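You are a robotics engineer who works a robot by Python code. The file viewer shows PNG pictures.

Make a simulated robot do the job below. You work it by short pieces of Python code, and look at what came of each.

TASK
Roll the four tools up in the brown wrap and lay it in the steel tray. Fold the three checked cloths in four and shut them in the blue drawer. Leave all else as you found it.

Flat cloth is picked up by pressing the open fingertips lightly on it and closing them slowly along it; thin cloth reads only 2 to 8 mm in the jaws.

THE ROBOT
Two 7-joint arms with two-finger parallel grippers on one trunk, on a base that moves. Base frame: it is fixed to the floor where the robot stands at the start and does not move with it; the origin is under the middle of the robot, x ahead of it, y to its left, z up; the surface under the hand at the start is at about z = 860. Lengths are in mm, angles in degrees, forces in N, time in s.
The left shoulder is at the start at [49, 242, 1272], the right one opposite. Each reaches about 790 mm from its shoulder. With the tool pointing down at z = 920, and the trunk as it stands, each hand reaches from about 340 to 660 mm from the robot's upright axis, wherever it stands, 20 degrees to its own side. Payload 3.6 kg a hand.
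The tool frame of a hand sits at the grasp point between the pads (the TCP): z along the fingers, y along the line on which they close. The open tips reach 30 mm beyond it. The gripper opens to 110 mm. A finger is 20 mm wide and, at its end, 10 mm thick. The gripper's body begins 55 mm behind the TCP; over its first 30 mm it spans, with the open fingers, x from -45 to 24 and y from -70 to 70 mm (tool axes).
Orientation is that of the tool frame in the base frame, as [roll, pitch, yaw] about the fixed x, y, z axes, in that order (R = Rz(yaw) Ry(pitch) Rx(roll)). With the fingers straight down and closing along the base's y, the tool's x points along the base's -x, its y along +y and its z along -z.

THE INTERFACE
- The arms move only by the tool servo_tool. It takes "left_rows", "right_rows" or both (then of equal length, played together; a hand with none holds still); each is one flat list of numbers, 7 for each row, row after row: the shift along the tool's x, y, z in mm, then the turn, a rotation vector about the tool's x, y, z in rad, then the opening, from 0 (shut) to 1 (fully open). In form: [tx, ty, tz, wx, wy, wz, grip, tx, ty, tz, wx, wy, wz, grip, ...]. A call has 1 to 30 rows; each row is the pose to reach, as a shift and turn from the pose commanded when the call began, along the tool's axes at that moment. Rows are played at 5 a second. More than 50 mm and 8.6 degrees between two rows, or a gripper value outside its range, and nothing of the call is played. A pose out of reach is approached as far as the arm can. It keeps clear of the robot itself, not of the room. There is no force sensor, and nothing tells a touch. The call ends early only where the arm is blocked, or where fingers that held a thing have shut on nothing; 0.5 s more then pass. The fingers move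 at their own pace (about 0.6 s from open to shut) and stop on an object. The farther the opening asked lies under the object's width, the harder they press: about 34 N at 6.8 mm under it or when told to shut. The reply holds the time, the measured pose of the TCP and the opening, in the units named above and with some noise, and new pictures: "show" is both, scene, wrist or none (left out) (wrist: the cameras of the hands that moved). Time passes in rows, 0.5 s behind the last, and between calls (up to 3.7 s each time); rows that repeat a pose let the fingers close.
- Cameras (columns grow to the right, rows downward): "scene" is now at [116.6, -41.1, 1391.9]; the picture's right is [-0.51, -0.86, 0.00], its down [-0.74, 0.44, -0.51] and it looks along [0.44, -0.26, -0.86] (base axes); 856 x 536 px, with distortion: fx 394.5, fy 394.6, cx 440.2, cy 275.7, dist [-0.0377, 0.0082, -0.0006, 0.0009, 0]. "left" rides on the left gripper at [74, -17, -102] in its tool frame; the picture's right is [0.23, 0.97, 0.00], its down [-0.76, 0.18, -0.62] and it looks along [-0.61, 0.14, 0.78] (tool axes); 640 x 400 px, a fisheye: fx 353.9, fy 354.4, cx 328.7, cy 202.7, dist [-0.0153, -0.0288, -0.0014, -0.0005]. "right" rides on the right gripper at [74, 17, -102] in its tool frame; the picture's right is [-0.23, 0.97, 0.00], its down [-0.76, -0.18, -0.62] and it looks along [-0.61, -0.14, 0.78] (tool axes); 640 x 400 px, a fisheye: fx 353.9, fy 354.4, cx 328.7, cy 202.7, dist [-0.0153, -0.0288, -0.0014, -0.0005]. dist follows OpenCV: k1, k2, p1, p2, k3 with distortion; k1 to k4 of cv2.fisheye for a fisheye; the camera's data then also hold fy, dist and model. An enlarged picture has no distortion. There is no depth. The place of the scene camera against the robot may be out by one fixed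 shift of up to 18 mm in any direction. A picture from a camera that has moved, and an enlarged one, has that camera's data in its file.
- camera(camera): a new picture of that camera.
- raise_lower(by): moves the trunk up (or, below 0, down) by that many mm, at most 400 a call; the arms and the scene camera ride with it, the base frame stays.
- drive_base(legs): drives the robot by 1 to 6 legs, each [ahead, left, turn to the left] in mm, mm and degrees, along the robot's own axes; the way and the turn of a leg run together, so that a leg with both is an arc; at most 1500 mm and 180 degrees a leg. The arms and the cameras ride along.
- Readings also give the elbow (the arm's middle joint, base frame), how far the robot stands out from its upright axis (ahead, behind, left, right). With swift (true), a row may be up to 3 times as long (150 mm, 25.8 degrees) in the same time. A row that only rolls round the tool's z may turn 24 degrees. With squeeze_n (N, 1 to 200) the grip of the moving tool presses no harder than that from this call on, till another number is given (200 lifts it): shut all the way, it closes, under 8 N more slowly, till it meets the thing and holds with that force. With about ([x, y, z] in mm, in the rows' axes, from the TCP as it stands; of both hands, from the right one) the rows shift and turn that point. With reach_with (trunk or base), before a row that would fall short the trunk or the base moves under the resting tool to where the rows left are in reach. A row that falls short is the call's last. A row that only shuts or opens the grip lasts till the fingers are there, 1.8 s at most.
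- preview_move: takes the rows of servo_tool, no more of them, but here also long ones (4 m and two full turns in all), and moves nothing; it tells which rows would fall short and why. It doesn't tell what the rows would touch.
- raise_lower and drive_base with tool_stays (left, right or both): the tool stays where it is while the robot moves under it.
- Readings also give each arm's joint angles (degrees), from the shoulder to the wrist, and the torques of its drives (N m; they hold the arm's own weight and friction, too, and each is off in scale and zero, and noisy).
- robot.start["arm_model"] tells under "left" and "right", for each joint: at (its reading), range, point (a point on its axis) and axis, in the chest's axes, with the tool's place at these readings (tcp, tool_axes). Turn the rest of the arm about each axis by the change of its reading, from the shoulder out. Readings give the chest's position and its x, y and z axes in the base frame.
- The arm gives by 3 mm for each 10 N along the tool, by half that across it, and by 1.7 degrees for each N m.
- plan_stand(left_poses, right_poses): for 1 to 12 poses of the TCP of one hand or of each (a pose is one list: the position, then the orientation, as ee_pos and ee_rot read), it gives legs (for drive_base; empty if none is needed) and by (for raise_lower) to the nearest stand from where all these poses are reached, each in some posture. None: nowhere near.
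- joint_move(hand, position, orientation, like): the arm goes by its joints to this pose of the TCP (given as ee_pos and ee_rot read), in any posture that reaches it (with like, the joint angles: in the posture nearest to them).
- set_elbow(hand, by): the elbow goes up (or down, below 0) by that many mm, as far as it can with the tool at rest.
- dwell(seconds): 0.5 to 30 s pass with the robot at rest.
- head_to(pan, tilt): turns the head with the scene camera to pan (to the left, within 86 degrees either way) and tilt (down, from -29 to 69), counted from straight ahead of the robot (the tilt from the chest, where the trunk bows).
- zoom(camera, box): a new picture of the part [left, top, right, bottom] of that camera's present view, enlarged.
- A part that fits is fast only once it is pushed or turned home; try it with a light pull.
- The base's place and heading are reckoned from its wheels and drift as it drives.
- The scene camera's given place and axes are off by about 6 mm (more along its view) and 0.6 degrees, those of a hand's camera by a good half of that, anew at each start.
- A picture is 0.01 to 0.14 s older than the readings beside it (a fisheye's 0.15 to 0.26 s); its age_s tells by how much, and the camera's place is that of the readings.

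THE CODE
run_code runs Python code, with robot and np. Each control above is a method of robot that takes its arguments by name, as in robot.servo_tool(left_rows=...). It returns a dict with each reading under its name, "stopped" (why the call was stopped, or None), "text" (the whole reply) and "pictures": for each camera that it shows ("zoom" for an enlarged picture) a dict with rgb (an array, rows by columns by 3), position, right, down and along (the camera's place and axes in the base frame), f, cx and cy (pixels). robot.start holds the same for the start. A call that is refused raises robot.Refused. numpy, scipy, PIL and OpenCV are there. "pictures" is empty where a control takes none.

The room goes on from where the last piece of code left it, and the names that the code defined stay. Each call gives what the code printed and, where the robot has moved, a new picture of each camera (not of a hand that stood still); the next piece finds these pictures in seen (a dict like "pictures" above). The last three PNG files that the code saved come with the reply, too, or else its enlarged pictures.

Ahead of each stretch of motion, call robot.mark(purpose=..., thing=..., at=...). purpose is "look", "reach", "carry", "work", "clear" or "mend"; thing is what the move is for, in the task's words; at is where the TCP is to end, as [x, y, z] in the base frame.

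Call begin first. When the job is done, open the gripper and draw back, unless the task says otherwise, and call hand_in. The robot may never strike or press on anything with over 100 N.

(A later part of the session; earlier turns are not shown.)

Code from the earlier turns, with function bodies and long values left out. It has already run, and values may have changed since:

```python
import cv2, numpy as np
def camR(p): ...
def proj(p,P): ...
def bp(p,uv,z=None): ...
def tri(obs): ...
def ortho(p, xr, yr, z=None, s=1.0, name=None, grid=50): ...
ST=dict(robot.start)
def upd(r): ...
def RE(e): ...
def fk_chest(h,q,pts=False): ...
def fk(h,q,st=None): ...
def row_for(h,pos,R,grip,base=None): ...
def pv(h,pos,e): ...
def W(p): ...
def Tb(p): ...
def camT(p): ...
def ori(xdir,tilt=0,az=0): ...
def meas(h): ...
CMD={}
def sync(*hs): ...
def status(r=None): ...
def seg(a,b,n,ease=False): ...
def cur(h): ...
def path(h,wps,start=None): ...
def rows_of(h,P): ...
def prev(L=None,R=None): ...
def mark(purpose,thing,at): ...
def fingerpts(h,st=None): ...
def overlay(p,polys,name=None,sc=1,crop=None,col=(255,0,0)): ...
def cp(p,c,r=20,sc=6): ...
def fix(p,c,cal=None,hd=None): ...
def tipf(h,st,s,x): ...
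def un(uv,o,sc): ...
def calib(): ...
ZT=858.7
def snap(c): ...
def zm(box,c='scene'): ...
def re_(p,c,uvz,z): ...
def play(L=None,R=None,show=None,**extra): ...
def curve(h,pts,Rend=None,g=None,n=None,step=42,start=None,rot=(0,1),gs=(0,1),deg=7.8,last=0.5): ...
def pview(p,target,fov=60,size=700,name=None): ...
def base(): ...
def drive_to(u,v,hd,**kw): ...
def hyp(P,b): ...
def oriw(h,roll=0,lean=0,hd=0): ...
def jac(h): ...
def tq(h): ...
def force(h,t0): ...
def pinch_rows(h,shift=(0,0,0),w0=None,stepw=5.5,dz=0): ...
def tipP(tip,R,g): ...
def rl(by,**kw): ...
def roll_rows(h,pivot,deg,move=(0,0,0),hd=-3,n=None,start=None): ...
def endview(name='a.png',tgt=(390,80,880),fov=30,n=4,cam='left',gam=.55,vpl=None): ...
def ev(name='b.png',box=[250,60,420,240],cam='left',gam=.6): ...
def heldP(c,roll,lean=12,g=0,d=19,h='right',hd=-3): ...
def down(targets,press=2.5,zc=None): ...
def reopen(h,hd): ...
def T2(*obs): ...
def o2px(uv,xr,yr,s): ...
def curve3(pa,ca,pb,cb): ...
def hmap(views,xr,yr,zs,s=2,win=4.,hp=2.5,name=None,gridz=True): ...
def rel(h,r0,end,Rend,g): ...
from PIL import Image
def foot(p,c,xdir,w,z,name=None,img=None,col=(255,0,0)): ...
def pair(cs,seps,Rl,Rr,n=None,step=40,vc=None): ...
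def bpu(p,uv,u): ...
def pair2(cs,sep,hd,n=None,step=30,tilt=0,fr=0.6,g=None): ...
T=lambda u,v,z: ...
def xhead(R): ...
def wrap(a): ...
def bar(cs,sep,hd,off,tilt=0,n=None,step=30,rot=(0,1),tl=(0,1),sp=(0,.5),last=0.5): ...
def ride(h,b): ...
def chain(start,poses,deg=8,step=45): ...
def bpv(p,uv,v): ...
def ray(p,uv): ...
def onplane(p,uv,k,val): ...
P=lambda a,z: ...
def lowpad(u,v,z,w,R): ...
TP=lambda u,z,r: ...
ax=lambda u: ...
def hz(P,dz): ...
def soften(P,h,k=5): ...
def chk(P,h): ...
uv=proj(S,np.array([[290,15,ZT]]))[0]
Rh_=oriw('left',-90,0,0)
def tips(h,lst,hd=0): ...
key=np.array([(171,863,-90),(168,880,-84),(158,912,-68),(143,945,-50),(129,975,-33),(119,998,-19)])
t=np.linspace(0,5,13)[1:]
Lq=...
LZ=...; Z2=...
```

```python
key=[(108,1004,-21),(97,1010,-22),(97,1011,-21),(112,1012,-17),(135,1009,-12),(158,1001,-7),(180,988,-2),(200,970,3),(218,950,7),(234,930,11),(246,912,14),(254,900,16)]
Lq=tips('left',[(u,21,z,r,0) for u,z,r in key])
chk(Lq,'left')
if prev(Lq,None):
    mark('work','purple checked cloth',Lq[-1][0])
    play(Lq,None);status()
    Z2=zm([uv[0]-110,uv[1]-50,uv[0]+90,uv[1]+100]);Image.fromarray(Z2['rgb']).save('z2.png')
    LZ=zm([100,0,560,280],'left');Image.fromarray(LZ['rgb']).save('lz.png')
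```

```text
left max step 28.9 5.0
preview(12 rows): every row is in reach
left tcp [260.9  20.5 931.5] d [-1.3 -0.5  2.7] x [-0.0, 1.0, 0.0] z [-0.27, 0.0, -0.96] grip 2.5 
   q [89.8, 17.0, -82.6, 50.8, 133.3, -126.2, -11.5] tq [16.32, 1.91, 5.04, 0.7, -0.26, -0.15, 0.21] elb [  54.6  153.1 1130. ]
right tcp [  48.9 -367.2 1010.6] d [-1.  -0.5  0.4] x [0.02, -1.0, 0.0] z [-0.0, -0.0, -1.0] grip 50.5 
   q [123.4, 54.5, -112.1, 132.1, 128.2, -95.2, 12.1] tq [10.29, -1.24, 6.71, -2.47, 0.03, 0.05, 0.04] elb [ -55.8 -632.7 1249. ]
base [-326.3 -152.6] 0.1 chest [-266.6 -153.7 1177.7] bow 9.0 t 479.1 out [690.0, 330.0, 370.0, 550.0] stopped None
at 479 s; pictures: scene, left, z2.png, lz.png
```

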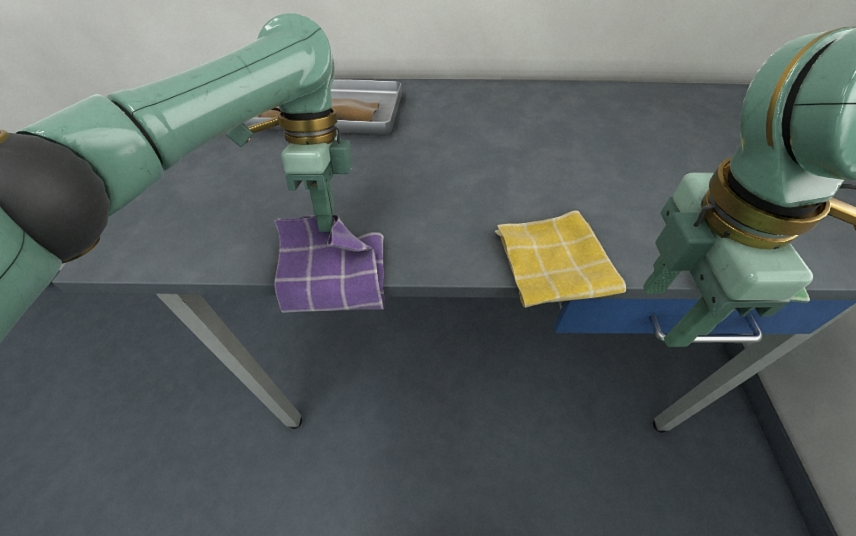

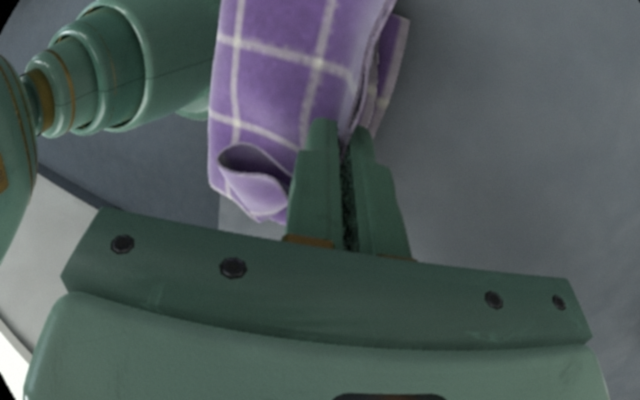

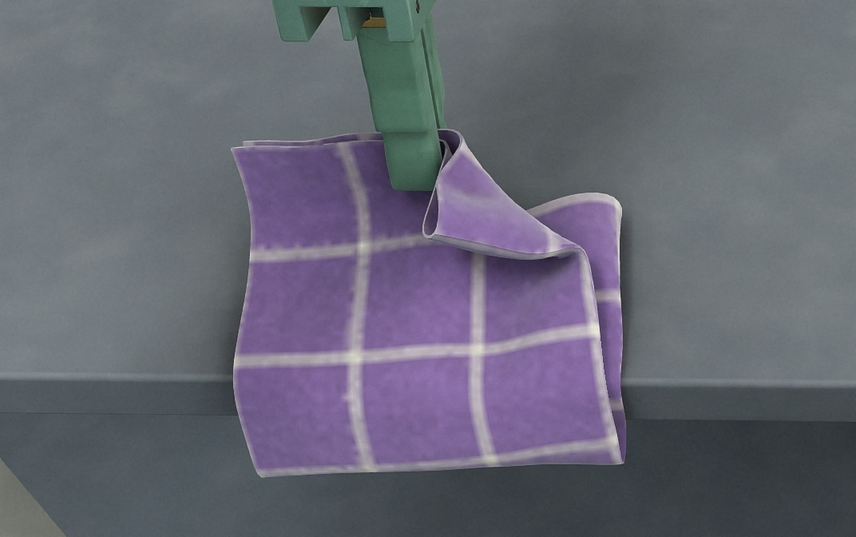

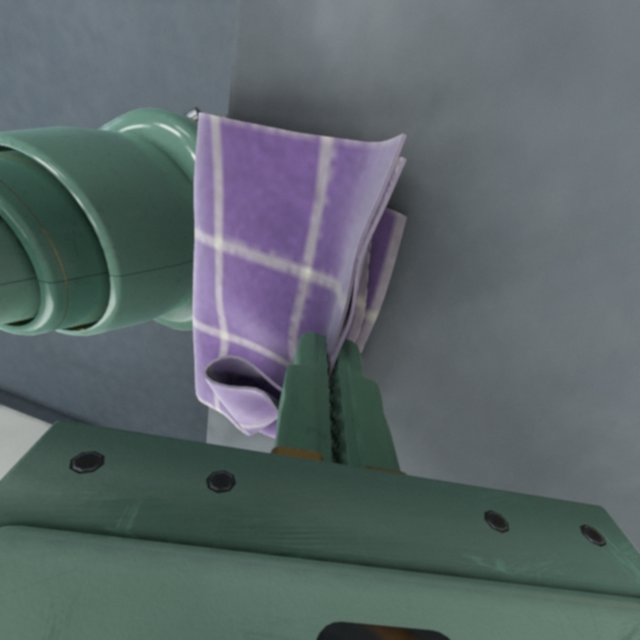

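```python
print('ear tip',T2((Z2,(426,236)),(LZ,(206,372))))
print('ear root',T2((Z2,(584,252)),(LZ,(247,436))))
print('left top corner',T2((Z2,(232,149)),(LZ,(404,134))))
print('crease L',T2((Z2,(260,476)),(LZ,(198,113))),'R',T2((Z2,(622,463)),(LZ,(197,402))))
print('bottom far',bp(LZ,[(407,215),(378,316)],ZT+3).round(1),bp(Z2,(620,208),ZT+10).round(1))
for r in (20,28,36,45):
    print(r);prev(tips('left',[(258,21,890,r,0)]),None)
```

```text
ear tip ([204.6, 5.6, 917.8], np.float64(1.2))
ear root ([218.7, -49.3, 891.8], np.float64(0.3))
left top corner ([258.5, 98.7, 910.0], np.float64(1.6))
crease L ([150.0, 87.5, 830.7], np.float64(3.1)) R ([155.0, -71.4, 845.1], np.float64(9.2))
bottom far [[265.   77.9 861.7]
 [267.9  32.7 861.7]] [264.6 -57.2 868.7]
20
preview(1 rows): every row is in reach
28
preview(1 rows): left hand would fall short: row 1 (row 1: the arm is stretched; short by 6.0 mm and 3.0 degrees; the last pose is in reach with the trunk moved by -150.0 mm)
36
preview(1 rows): left hand would fall short: row 1 (row 1: the arm is stretched; short by 11.0 mm and 12.0 degrees; the last pose is in reach with the trunk moved by -100.0 mm)
45
preview(1 rows): left hand would fall short: row 1 (row 1: the arm is stretched; short by 17.0 mm and 19.0 degrees; no clear posture reaches the last pose from here; it does with the base 100.0 mm ahead and 0.0 to the left and the trunk moved by -150.0)
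at 479 s; pictures: scene
```

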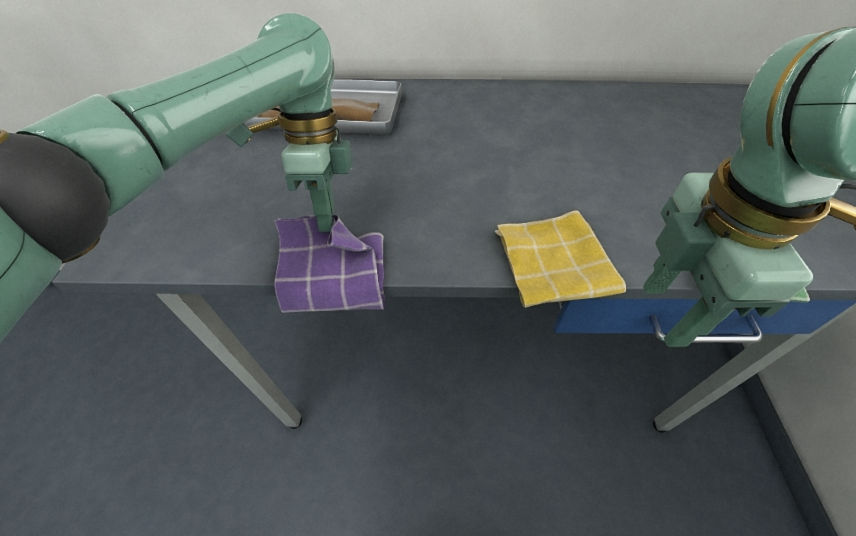

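```python
key=[(250,885,13),(247,872,11),(246,865.5,10),(246,865,10),(253,865,10),(260,865,10),(267,865,10),(274,865,10)]
Lq=tips('left',[(u,20,z,r,0) for u,z,r in key])
chk(Lq,'left')
if prev(Lq,None):
    mark('mend','purple checked cloth',Lq[-1][0])
    play(Lq,None);status()
    Z2=zm([uv[0]-110,uv[1]-50,uv[0]+90,uv[1]+100]);Image.fromarray(Z2['rgb']).save('z2.png')
    LZ=zm([100,0,560,280],'left');Image.fromarray(LZ['rgb']).save('lz.png')
```

```text
left max step 15.6 3.0
preview(8 rows): every row is in reach
left tcp [277.   19.5 900.6] d [-2.2 -0.5  6.1] x [-0.0, 1.0, -0.0] z [-0.17, -0.0, -0.99] grip 2.8 
   q [86.0, 16.3, -79.8, 49.5, 121.0, -116.8, -18.4] tq [12.83, 2.01, 3.59, 0.32, -0.69, 0.08, 0.17] elb [  51.7  149.9 1111. ]
right tcp [  48.2 -367.5 1010.7] d [-1.7 -0.8  0.5] x [0.02, -1.0, -0.0] z [-0.0, 0.0, -1.0] grip 50.5 
   q [123.4, 54.5, -112.1, 132.1, 128.2, -95.1, 12.1] tq [10.85, -1.34, 6.37, -2.13, 0.09, -0.02, 0.05] elb [ -55.8 -632.7 1249. ]
base [-326.3 -152.6] 0.1 chest [-267.5 -154.1 1178.1] bow 8.9 t 481.4 out [690.0, 330.0, 370.0, 550.0] stopped None
at 482 s; pictures: scene, left, z2.png, lz.png
```

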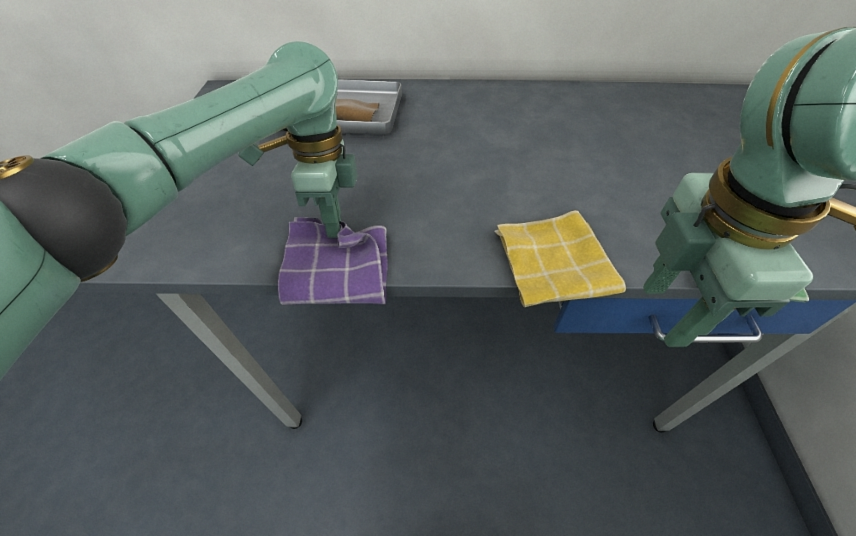

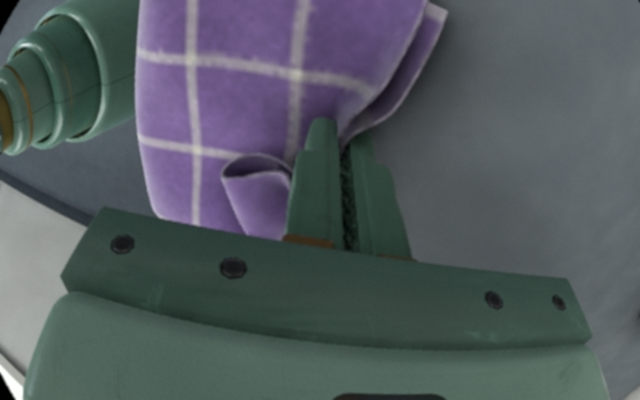

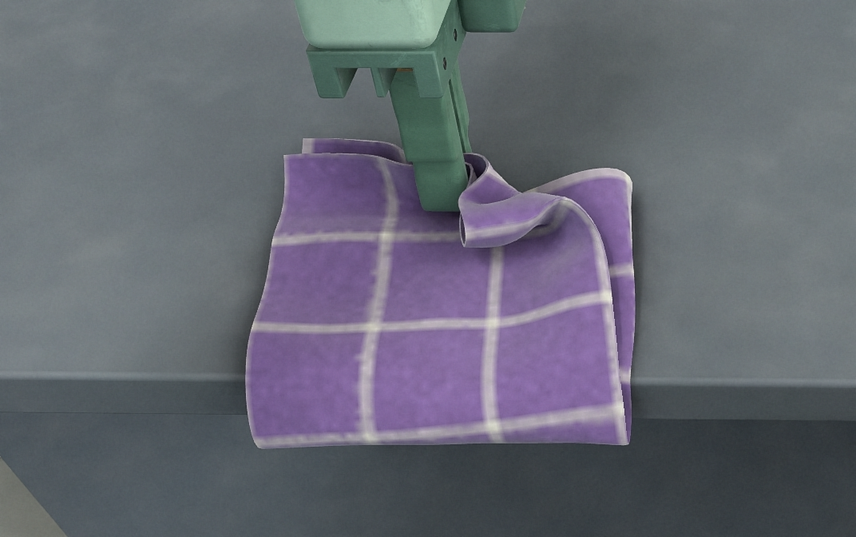

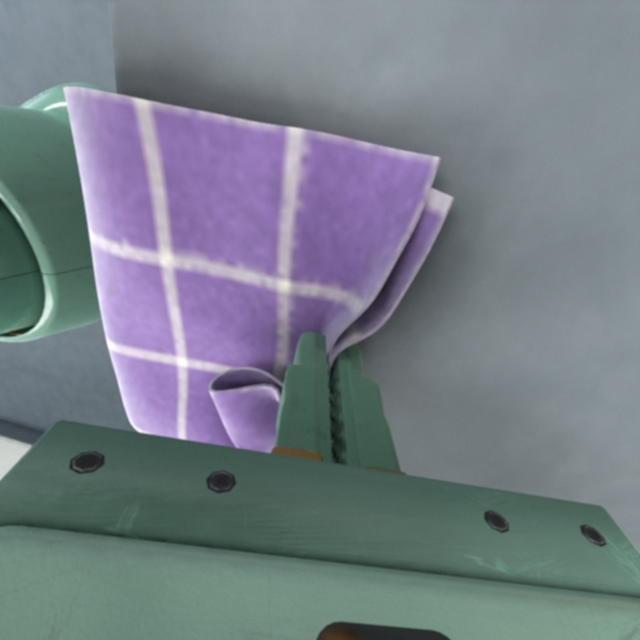

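```python
print('ear tip',T2((Z2,(463,246)),(LZ,(209,388))))
print('left top corners',T2((Z2,(285,155)),(LZ,(439,157))),T2((Z2,(303,139)),(LZ,(453,196))))
print('crease L',T2((Z2,(258,447)),(LZ,(65,88))),'s1',T2((Z2,(370,440)),(LZ,(90,238))),'s2',T2((Z2,(495,438)),(LZ,(108,346))))
print('stripe top L',T2((Z2,(253,327)),(LZ,(142,99))),T2((Z2,(273,241)),(LZ,(295,128))))
print('bottom far',bp(Z2,(631,183),ZT+10).round(1),'stripes',bp(Z2,[(633,271),(630,378)],ZT+8).round(1))
print('top right edge',bp(Z2,[(611,297),(620,410)],ZT+16).round(1),bp(Z2,[(562,200)],ZT+30).round(1))
```

```text
ear tip ([226.2, 1.0, 887.8], np.float64(1.2))
left top corners ([288.6, 94.7, 876.4], np.float64(2.0)) ([296.2, 87.3, 878.8], np.float64(1.7))
crease L ([152.4, 83.1, 848.3], np.float64(2.6)) s1 ([153.8, 35.0, 851.8], np.float64(0.0)) s2 ([154.6, -16.9, 854.0], np.float64(2.1))
stripe top L ([195.7, 87.7, 871.2], np.float64(1.9)) ([244.1, 91.6, 869.3], np.float64(1.9))
bottom far [279.7 -60.7 868.7] stripes [[229.7 -65.4 866.7]
 [173.3 -68.6 866.7]]
top right edge [[208.7 -58.8 874.7]
 [152.1 -67.3 874.7]] [250.2 -36.2 888.7]
at 482 s; pictures: none, as the robot has not moved
```

```python
key=[(273,20,872,10,0),(281,20,876,10,20),(290,18,879,9,30),(303,12,880,7,30),(316,4,881,4,30),(322,0,895,2,30),(318,0,925,0,30)]
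Lq=tips('left',key[1:])
chk(Lq,'left')
if prev(Lq,None):
    mark('clear','purple checked cloth',Lq[-1][0])
    play(Lq,None);status()
    Z2=zm([uv[0]-110,uv[1]-50,uv[0]+90,uv[1]+100]);Image.fromarray(Z2['rgb']).save('z2.png')
    LZ=zm([20,0,440,280],'left');Image.fromarray(LZ['rgb']).save('lz.png')
```

```text
left max step 30.4 3.0
preview(6 rows): every row is in reach
left tcp [316.8  -0.4 957.8] d [-1.2 -0.4  2.8] x [-0.01, 1.0, -0.0] z [0.01, -0.0, -1.0] grip 29.8 
   q [91.3, 13.6, -77.7, 48.6, 114.4, -112.9, -19.1] tq [17.01, 1.16, 5.26, 0.8, -0.24, -0.19, 0.2] elb [  59.2  135.6 1140. ]
right tcp [  48.8 -367.1 1010.6] d [-1.1 -0.4  0.4] x [0.02, -1.0, -0.0] z [-0.0, 0.0, -1.0] grip 50.5 
   q [123.4, 54.5, -112.0, 132.1, 128.2, -95.1, 12.1] tq [11.21, -1.61, 6.33, -2.3, 0.01, -0.08, 0.09] elb [ -55.8 -632.7 1249. ]
base [-326.4 -152.6] 0.1 chest [-266.5 -153.7 1177.8] bow 9.0 t 483.4 out [700.0, 330.0, 360.0, 550.0] stopped None
at 483 s; pictures: scene, left, z2.png, lz.png
```

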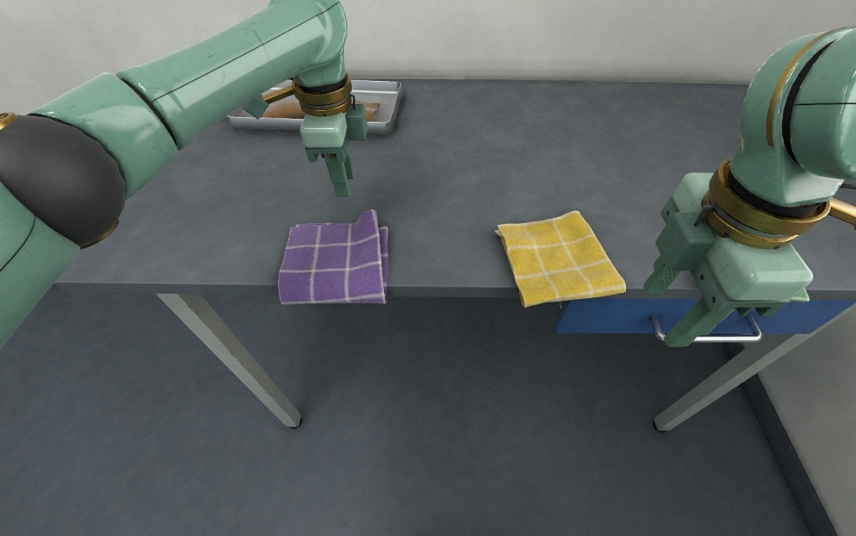

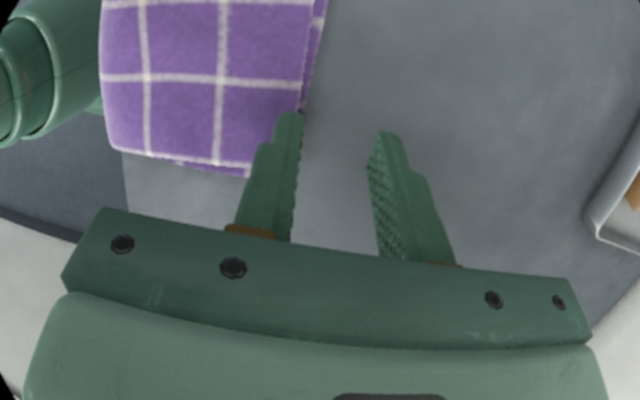

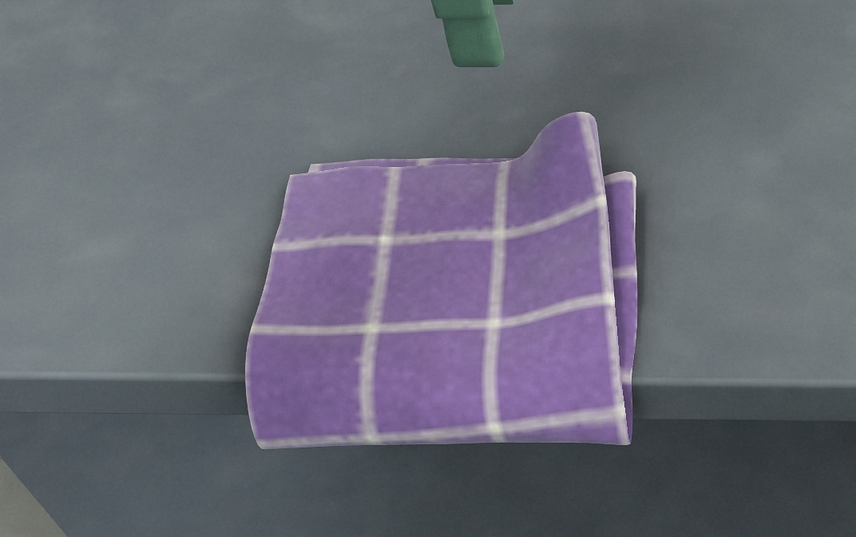

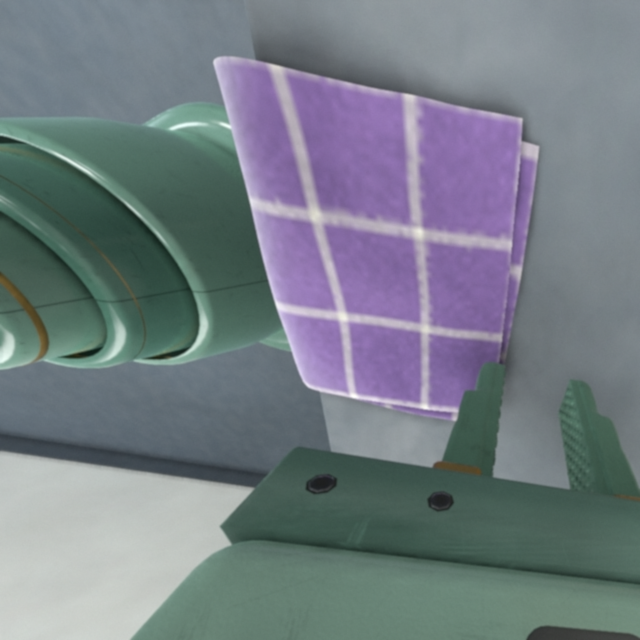

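```python
def T_(h,u,v,z,r,w=30,hd=0): return tipP((u,v,z),oriw(h,r,0,hd),w/110)
for b in [(-450,-400,0),(-480,-400,0),(-420,-400,0)]:
    print(b)
    Rq=hyp([T_('right',120,-566,800,-50),T_('right',145,-566,770,-50),T_('right',50,-566,770,-50),T_('right',-50,-566,770,-50),T_('right',-110,-566,770,-50),T_('right',-160,-566,770,-50)],b)
    prev(None,Rq)
    Rq=hyp([T_('right',172,-582,860,-55),T_('right',140,-650,880,-40),T_('right',60,-660,800,-35),T_('right',10,-660,740,-35)],b)
    prev(None,Rq)
    Lq=hyp([T_('left',172,-330,860,-55),T_('left',140,-450,880,-40),T_('left',60,-450,800,-35),T_('left',10,-450,740,-35)],b)
    prev(Lq,None)
```

```text
(-450, -400, 0)
preview(6 rows): every row is in reach
preview(4 rows): every row is in reach
preview(4 rows): every row is in reach
(-480, -400, 0)
preview(6 rows): every row is in reach
preview(4 rows): every row is in reach
preview(4 rows): every row is in reach
(-420, -400, 0)
preview(6 rows): right hand would fall short: row 6 (row 6: the arm would meet the robot's body; short by 28.0 mm and 0.0 degrees; the last pose is in reach with the trunk moved by 50.0 mm)
preview(4 rows): every row is in reach
preview(4 rows): every row is in reach
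at 483 s; pictures: scene
```

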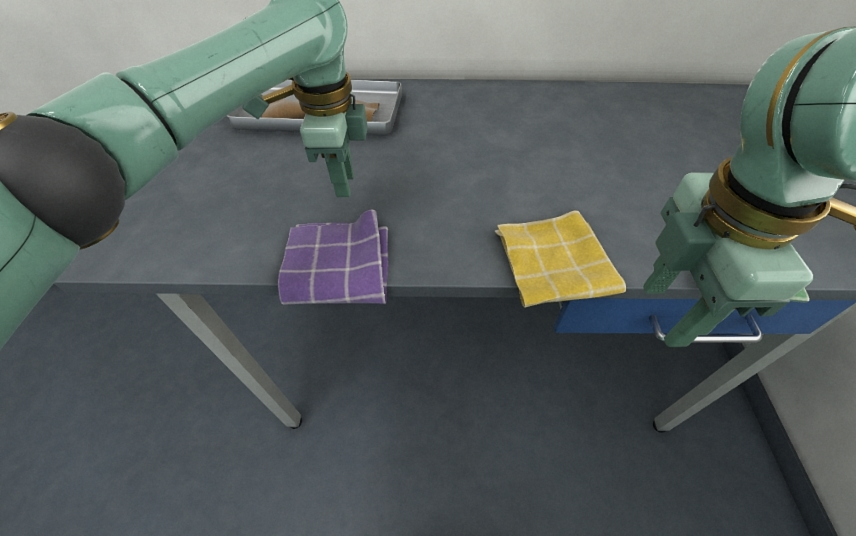

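```python
Rw=snap('right');Lw=snap('left')
Image.fromarray(Rw['rgb']).resize((1280,800),Image.BICUBIC).save('r.png')
for nm,p in(('R',Rw),('L',Lw)):
    print(nm,bp(p,[(630,20),(635,200),(600,380),(5,200),(5,20),(320,5)],0).round(0).tolist())
```

```text
R [[-1205.0, -245.0, 0.0], [-1525.0, 795.0, 0.0], [-3404.0, 5088.0, 0.0], [2135.0, 1.0, 0.0], [1394.0, -873.0, 0.0], [81.0, -317.0, 0.0]]
L [[1444.0, 406.0, 0.0], [2146.0, -362.0, 0.0], [5558.0, -3334.0, 0.0], [-1332.0, -1158.0, 0.0], [-1047.0, -106.0, 0.0], [306.0, -53.0, 0.0]]
at 483 s; pictures: r.png
```

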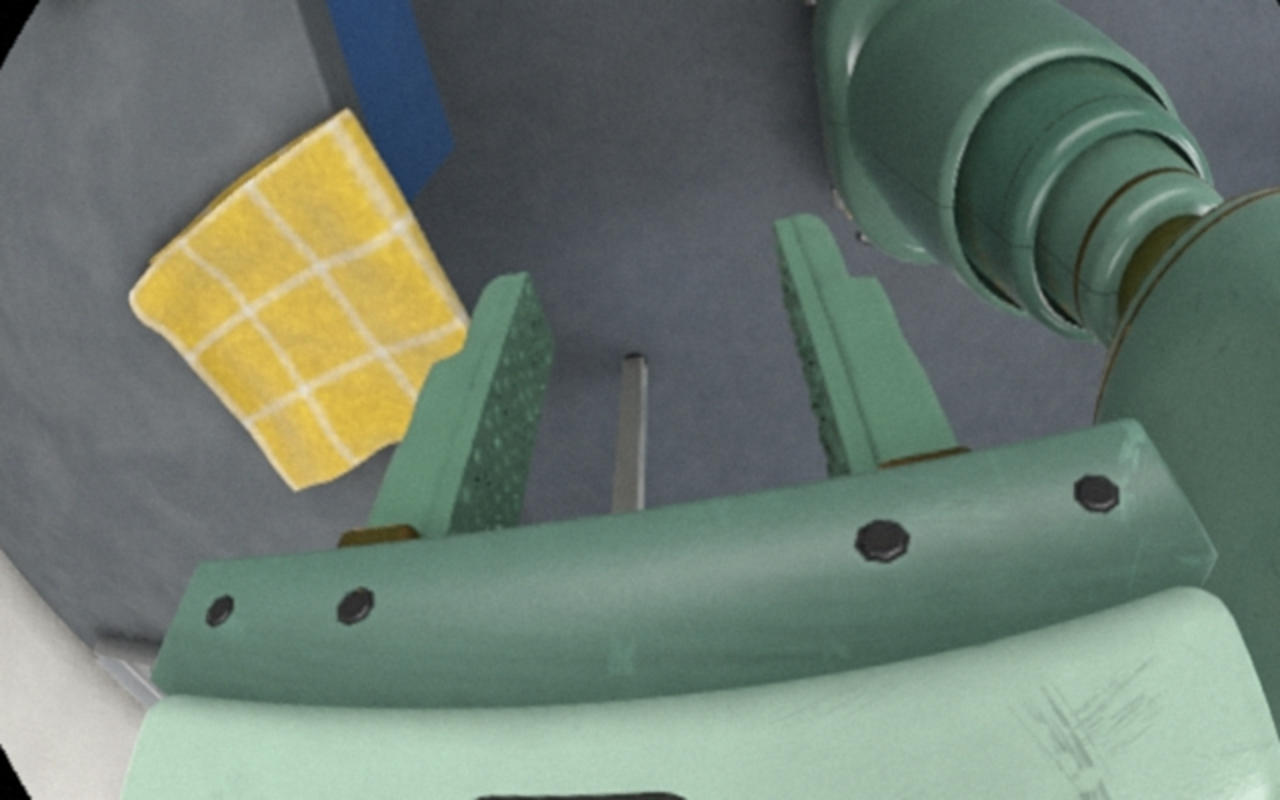

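```python
b1=(-455,-400,0)
Lq=hyp([T_('left',128,20,850,-90),T_('left',172,20,855,-90),T_('left',140,20,950,-60)],b1);prev(Lq,None)
Lq=hyp([T_('left',128,-330,850,-90,hd=8),T_('left',172,-325,860,-90,hd=8),T_('left',140,-330,950,-60)],b1);prev(Lq,None)
mark('reach','yellow checked cloth',ride('left',b1)[0])
drive_to(*b1);status()
S=snap('scene')
Z2=zm([330,170,640,320]);Image.fromarray(Z2['rgb']).save('z2.png')
```

```text
preview(3 rows): every row is in reach
preview(3 rows): every row is in reach
left tcp [ 188.8 -247.8  957.9] d [0. 0. 0.] x [-0.0, 1.0, -0.0] z [0.01, -0.0, -1.0] grip 29.8 
   q [91.3, 13.7, -77.7, 48.5, 114.5, -113.1, -19.2] tq [17.25, 0.82, 4.95, 1.06, -0.36, -0.15, 0.25] elb [ -68.8 -111.6 1140.1]
right tcp [ -79.9 -614.1 1010.6] d [0. 0. 0.] x [0.01, -1.0, -0.0] z [-0.0, 0.0, -1.0] grip 50.5 
   q [123.4, 54.5, -112.1, 132.1, 128.2, -95.2, 12.1] tq [11.18, -1.52, 6.24, -2.18, 0.04, -0.01, 0.04] elb [-185.  -879.3 1249.3]
base [-452.6 -398.8] 0.2 chest [-394.8 -400.3 1177.7] bow 9.0 t 486.0 out [700.0, 320.0, 360.0, 550.0] stopped None
at 486 s; pictures: scene, right, left, z2.png
```

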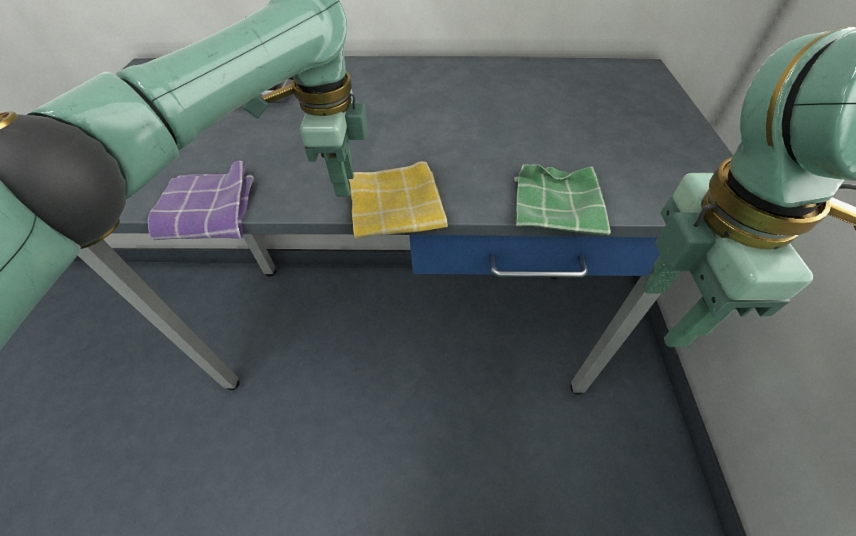

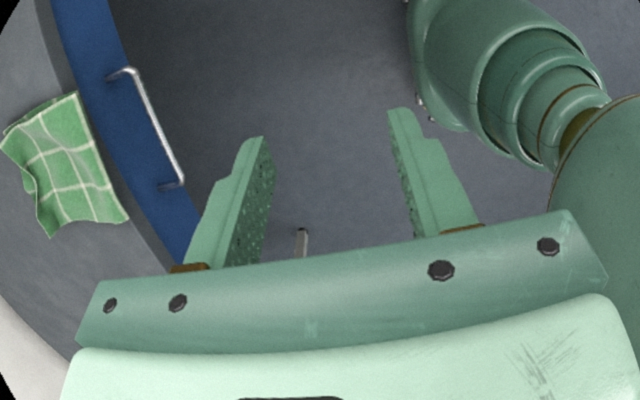

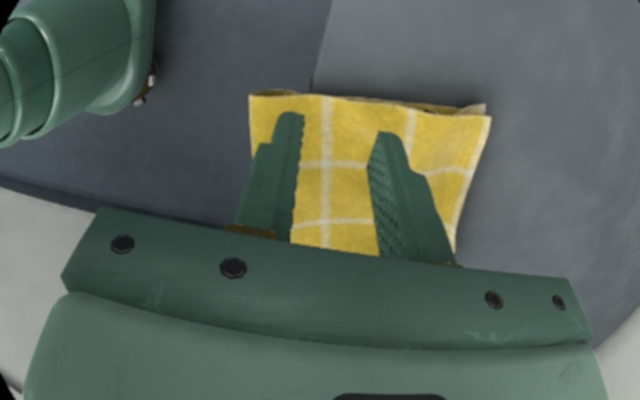

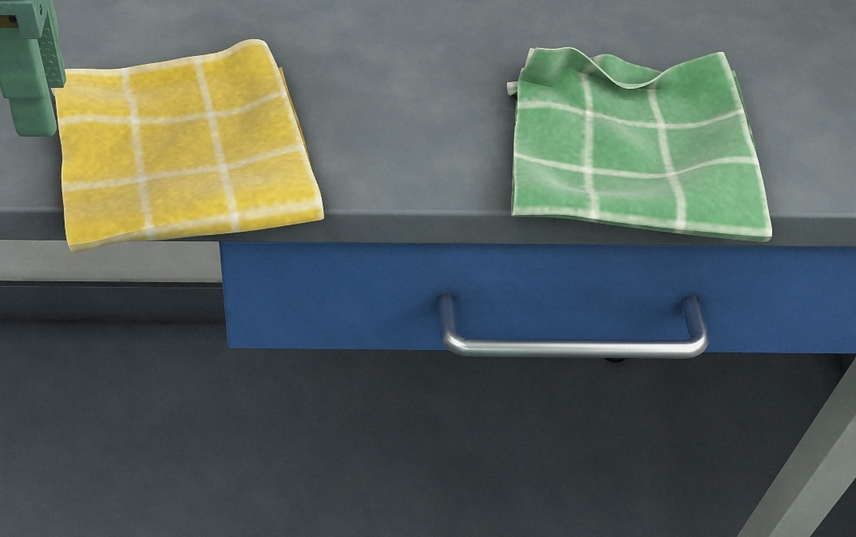

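```python
Lw=snap('left');Rw=snap('right')
RZ=zm([0,40,240,260],'right');Image.fromarray(RZ['rgb']).save('rz.png')
LZ=zm([200,50,520,260],'left');Image.fromarray(LZ['rgb']).save('lz.png')
print('edge',bp(Z2,[(20,210),(400,213),(830,217)]).round(1))
for z in (852,858): print('yellow crease',z,bp(Z2,[(70,250),(195,236),(323,219)],z).round(1).tolist())
for z in (858,): print('green crease',z,bp(Z2,[(512,215),(640,228),(771,239)],z).round(1).tolist())
print('handle',bp(Z2,[(470,348),(577,349),(685,350)],778).round(1).tolist())
print('handle tri',T2((Z2,(452,345)),(Rw,(181,182))),T2((Z2,(700,347)),(Rw,(132,71))))
print('yellow L corner',T2((Z2,(70,250)),(Lw,(249,95))),'edge left cam',bp(Lw,[(331,5),(314,80)]).round(1))
```

```text
edge [[ 176.  -225.   858.7]
 [ 172.6 -450.7  858.7]
 [ 168.4 -705.5  858.7]]
yellow crease 852 [[149.7, -256.8, 852.0], [160.7, -329.2, 852.0], [174.5, -405.2, 852.0]]
yellow crease 858 [[144.0, -258.6, 858.0], [154.9, -330.0, 858.0], [168.5, -404.9, 858.0]]
green crease 858 [[171.4, -517.2, 858.0], [160.4, -591.2, 858.0], [151.2, -666.0, 858.0]]
handle [[133.8, -498.5, 778.0], [132.7, -565.9, 778.0], [131.6, -633.9, 778.0]]
handle tri ([138.5, -488.6, 771.3], np.float64(2.4)) ([131.4, -644.0, 777.3], np.float64(2.5))
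yellow L corner ([139.5, -259.8, 862.7], np.float64(0.2)) edge left cam [[ 175.2 -197.4  858.7]
 [ 175.9 -244.1  858.7]]
at 486 s; pictures: rz.png, lz.png
```

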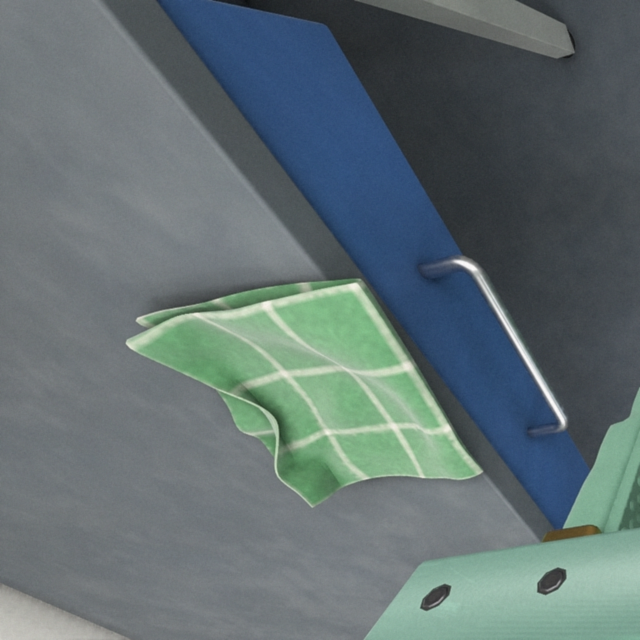

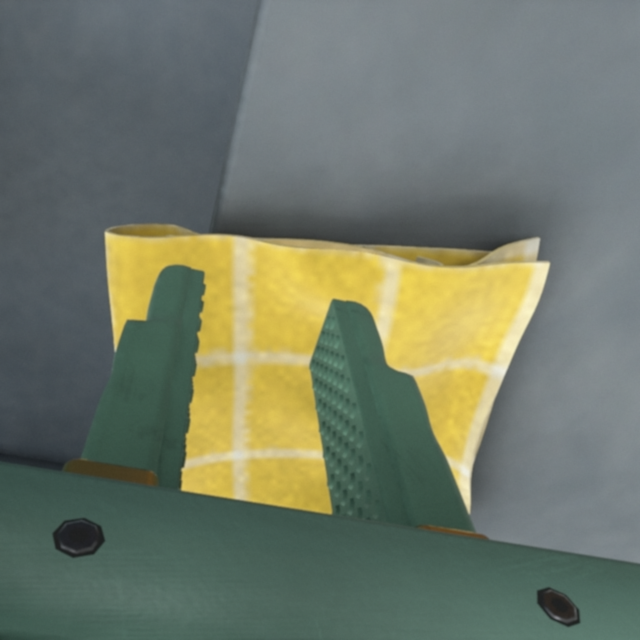

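```python
Ry_=oriw('left',-90,0,8)
pre=lowpad(138,-329,842,48,Ry_);print(pre[0])
Lq=curve('left',[(135,-295,935),(105,-330,890),pre[0]],Ry_,g=48,step=30,rot=(0,.9))
Rhd=oriw('right',-55,0,-0.5)
prer=tipP((112,-563,793),Rhd,0)[0]
Rq=curve('right',[(20,-580,900),prer],Rhd,g=38,step=35,n=len(Lq),rot=(0,.85))
chk(Lq,'left');chk(Rq,'right')
if prev(Lq,Rq):
    mark('reach','yellow checked cloth',pre[0])
    play(Lq,Rq);status()
    LZ=zm([170,0,500,260],'left');Image.fromarray(LZ['rgb']).save('lz.png')
    RZ=zm([150,0,480,260],'right');Image.fromarray(RZ['rgb']).save('rz.png')
```

```text
[ 108.3 -333.2  866. ]
left max step 16.4 7.5
right max step 21.7 5.3
preview(13 rows): every row is in reach
left tcp [ 108.  -332.2  866.2] d [-0.3  1.   0.2] x [-0.14, 0.99, -0.0] z [0.99, 0.14, 0.0] grip 47.8 
   q [63.3, 15.5, -104.4, 88.1, 1.4, -112.6, 58.7] tq [11.99, 0.63, 5.5, 2.84, -0.96, -0.71, 0.09] elb [-130.1 -100.9  989. ]
right tcp [  87.4 -562.3  810.8] d [-0.   0.5  0.6] x [-0.01, -1.0, 0.0] z [0.82, -0.01, -0.58] grip 38.5 
   q [81.3, 34.8, -118.5, 106.5, 23.6, -81.2, 46.3] tq [13.76, 1.7, 5.95, 0.49, -0.58, -0.54, 0.03] elb [-120.5 -796.8 1079.1]
base [-452.4 -398.5] 0.2 chest [-394.5 -399.5 1177.7] bow 9.0 t 489.2 out [590.0, 320.0, 360.0, 470.0] stopped None
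at 489 s; pictures: scene, right, left, lz.png, rz.png
```

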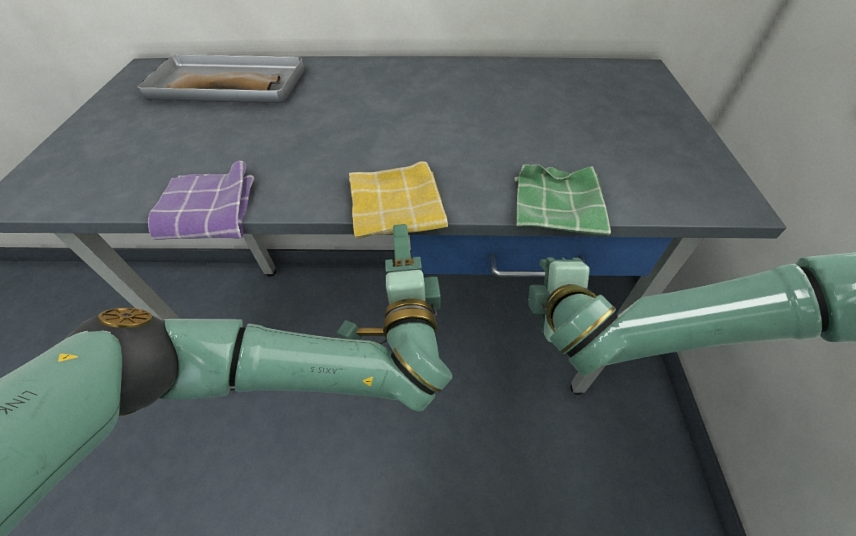

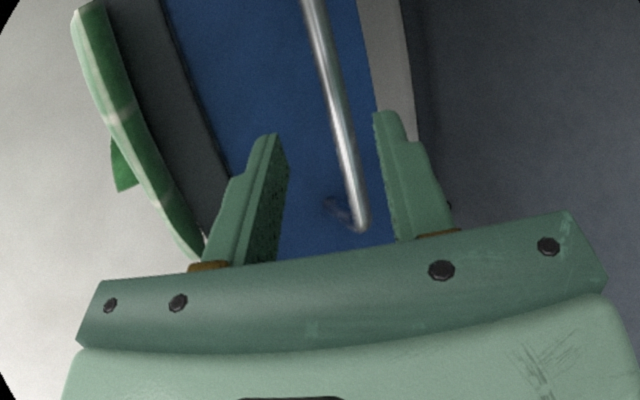

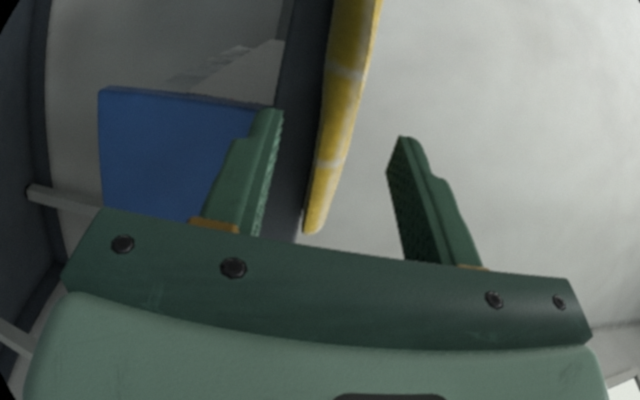

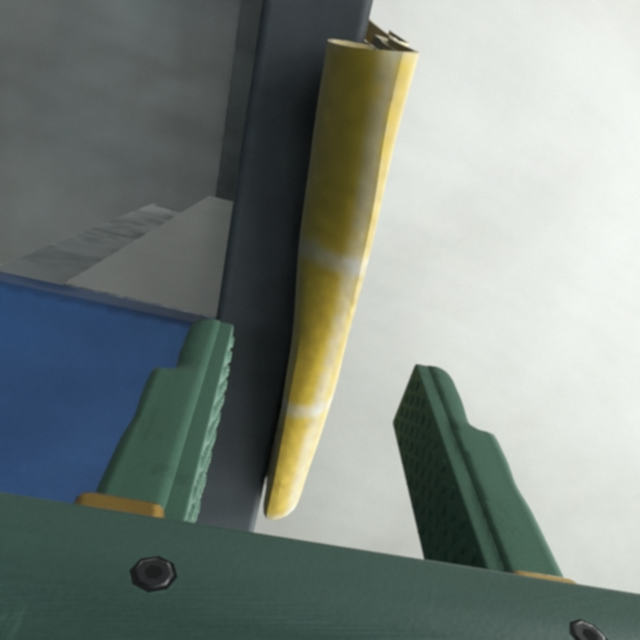

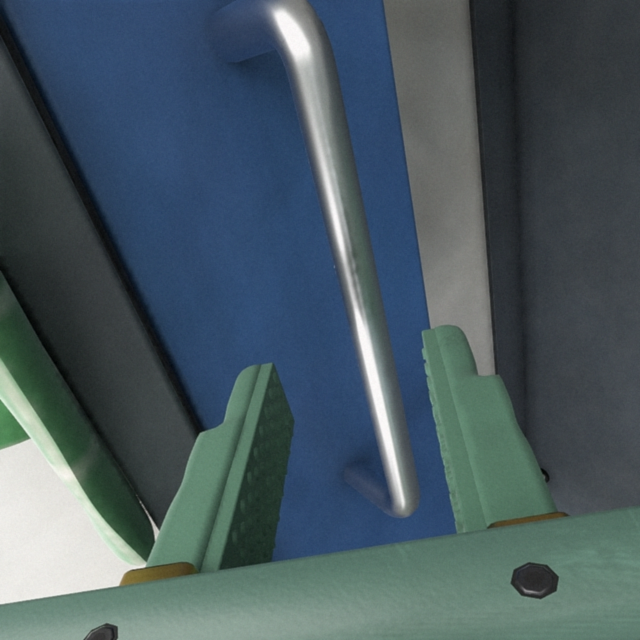

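```python
print('crease L',T2((LZ,(385,50)),(Z2,(69,245))))
for uu in (148,152,156): print(uu,'s1 bottom/top',onplane(LZ,(300,250),0,uu),onplane(LZ,(366,270),0,uu),'s2',onplane(LZ,(287,408),0,uu+8),onplane(LZ,(328,412),0,uu+8))
for uu in (170,175,180): print(uu,'slab',onplane(LZ,(370,5),0,uu),onplane(LZ,(262,5),0,uu),onplane(LZ,(252,528),0,uu))
for uu in (128,133,138): print(uu,'bar',onplane(RZ,(315,100),0,uu),onplane(RZ,(358,280),0,uu),onplane(RZ,(400,470),0,uu))
print('bar ends',T2((RZ,(402,503)),(Z2,(453,345))),T2((RZ,(291,22)),(Z2,(699,347))))
print('bar width',onplane(RZ,(337,280),0,133),onplane(RZ,(379,275),0,133))
```

```text
crease L ([143.4, -255.5, 862.6], np.float64(3.3))
148 s1 bottom/top [ 148.  -296.3  854.3] [ 148.  -297.3  872.6] s2 [ 156.  -344.6  861.1] [ 156.  -343.2  874.3]
152 s1 bottom/top [ 152.  -296.9  854.6] [ 152.  -298.   873.3] s2 [ 160.  -346.4  861.5] [ 160.  -344.9  875. ]
156 s1 bottom/top [ 156.  -297.5  854.8] [ 156.  -298.6  874.1] s2 [ 164.  -348.1  861.9] [ 164.  -346.7  875.7]
170 slab [ 170.  -240.5  860. ] [ 170.  -246.5  834.1] [ 170.  -404.4  859.7]
175 slab [ 175.  -239.5  860.4] [ 175.  -245.7  833.8] [ 175.  -408.1  860.1]
180 slab [ 180.  -238.5  860.8] [ 180.  -244.9  833.5] [ 180.  -411.9  860.5]
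128 bar [ 128.  -625.3  775.2] [ 128.  -581.   774.5] [ 128.  -509.3  774.7]
133 bar [ 133.  -625.   772.2] [ 133.  -579.1  771.5] [ 133.  -504.7  771.7]
138 bar [ 138.  -624.6  769.2] [ 138.  -577.1  768.4] [ 138.  -500.1  768.7]
bar ends ([136.6, -487.7, 774.3], np.float64(2.2)) ([134.5, -642.3, 774.9], np.float64(2.4))
bar width [ 133.  -581.8  778.4] [ 133.  -577.6  763.8]
at 489 s; pictures: none, as the robot has not moved
```

```python
Lq=[lowpad(u,v,z,w,Ry_) for u,v,z,w in [(152,-328,844,46),(164,-326.5,846,42),(168.5,-326,848,36),(168.5,-326,854,22),(168.5,-326,863,0),(168.5,-326,863,0),(168.5,-326,863,0)]]
ax_=Rhd.apply([0,0,1]);barp=np.array([134,-564,773.])
tg=barp+ax_*16
Rq=[tipP(p,Rhd,w/110) for p,w in [(barp-ax_*14,38),(barp+ax_*2,38),(barp+ax_*12,36),(tg,30),(tg,18),(tg,0),(tg,0)]]
chk(Lq,'left');chk(Rq,'right')
if prev(Lq,Rq):
    mark('reach','yellow checked cloth',Lq[-1][0])
    play(Lq,Rq);status()
    LZ=zm([220,20,460,240],'left');Image.fromarray(LZ['rgb']).save('lz.png')
    RZ=zm([180,20,460,240],'right');Image.fromarray(RZ['rgb']).save('rz.png')
    Z2=zm([330,150,480,270]);Image.fromarray(Z2['rgb']).save('z2.png')
```

```text
left max step 14.1 0.0
right max step 16.0 0.0
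preview(7 rows): every row is in reach
left tcp [ 138.6 -329.5  862.6] d [-0.2  0.6 -0.4] x [-0.14, 0.99, -0.0] z [0.99, 0.14, 0.0] grip 11.0 
   q [65.5, 13.7, -105.0, 81.5, 0.6, -106.2, 58.5] tq [11.87, -0.02, 5.13, 1.96, -1.02, -0.72, 0.24] elb [-122.  -110.3  998. ]
right tcp [ 122.8 -563.2  781.2] d [0.3 0.7 0.2] x [-0.01, -1.0, 0.0] z [0.82, -0.01, -0.58] grip 11.8 
   q [80.2, 30.1, -119.8, 94.3, 20.6, -71.7, 45.3] tq [15.54, 0.7, 6.96, -0.08, -0.82, -0.6, 0.01] elb [-112.  -775.4 1070.1]
base [-452.4 -398.5] 0.2 chest [-394.2 -399.6 1177.7] bow 9.0 t 491.2 out [620.0, 320.0, 360.0, 460.0] stopped None
at 491 s; pictures: scene, right, left, lz.png, rz.png, z2.png
```

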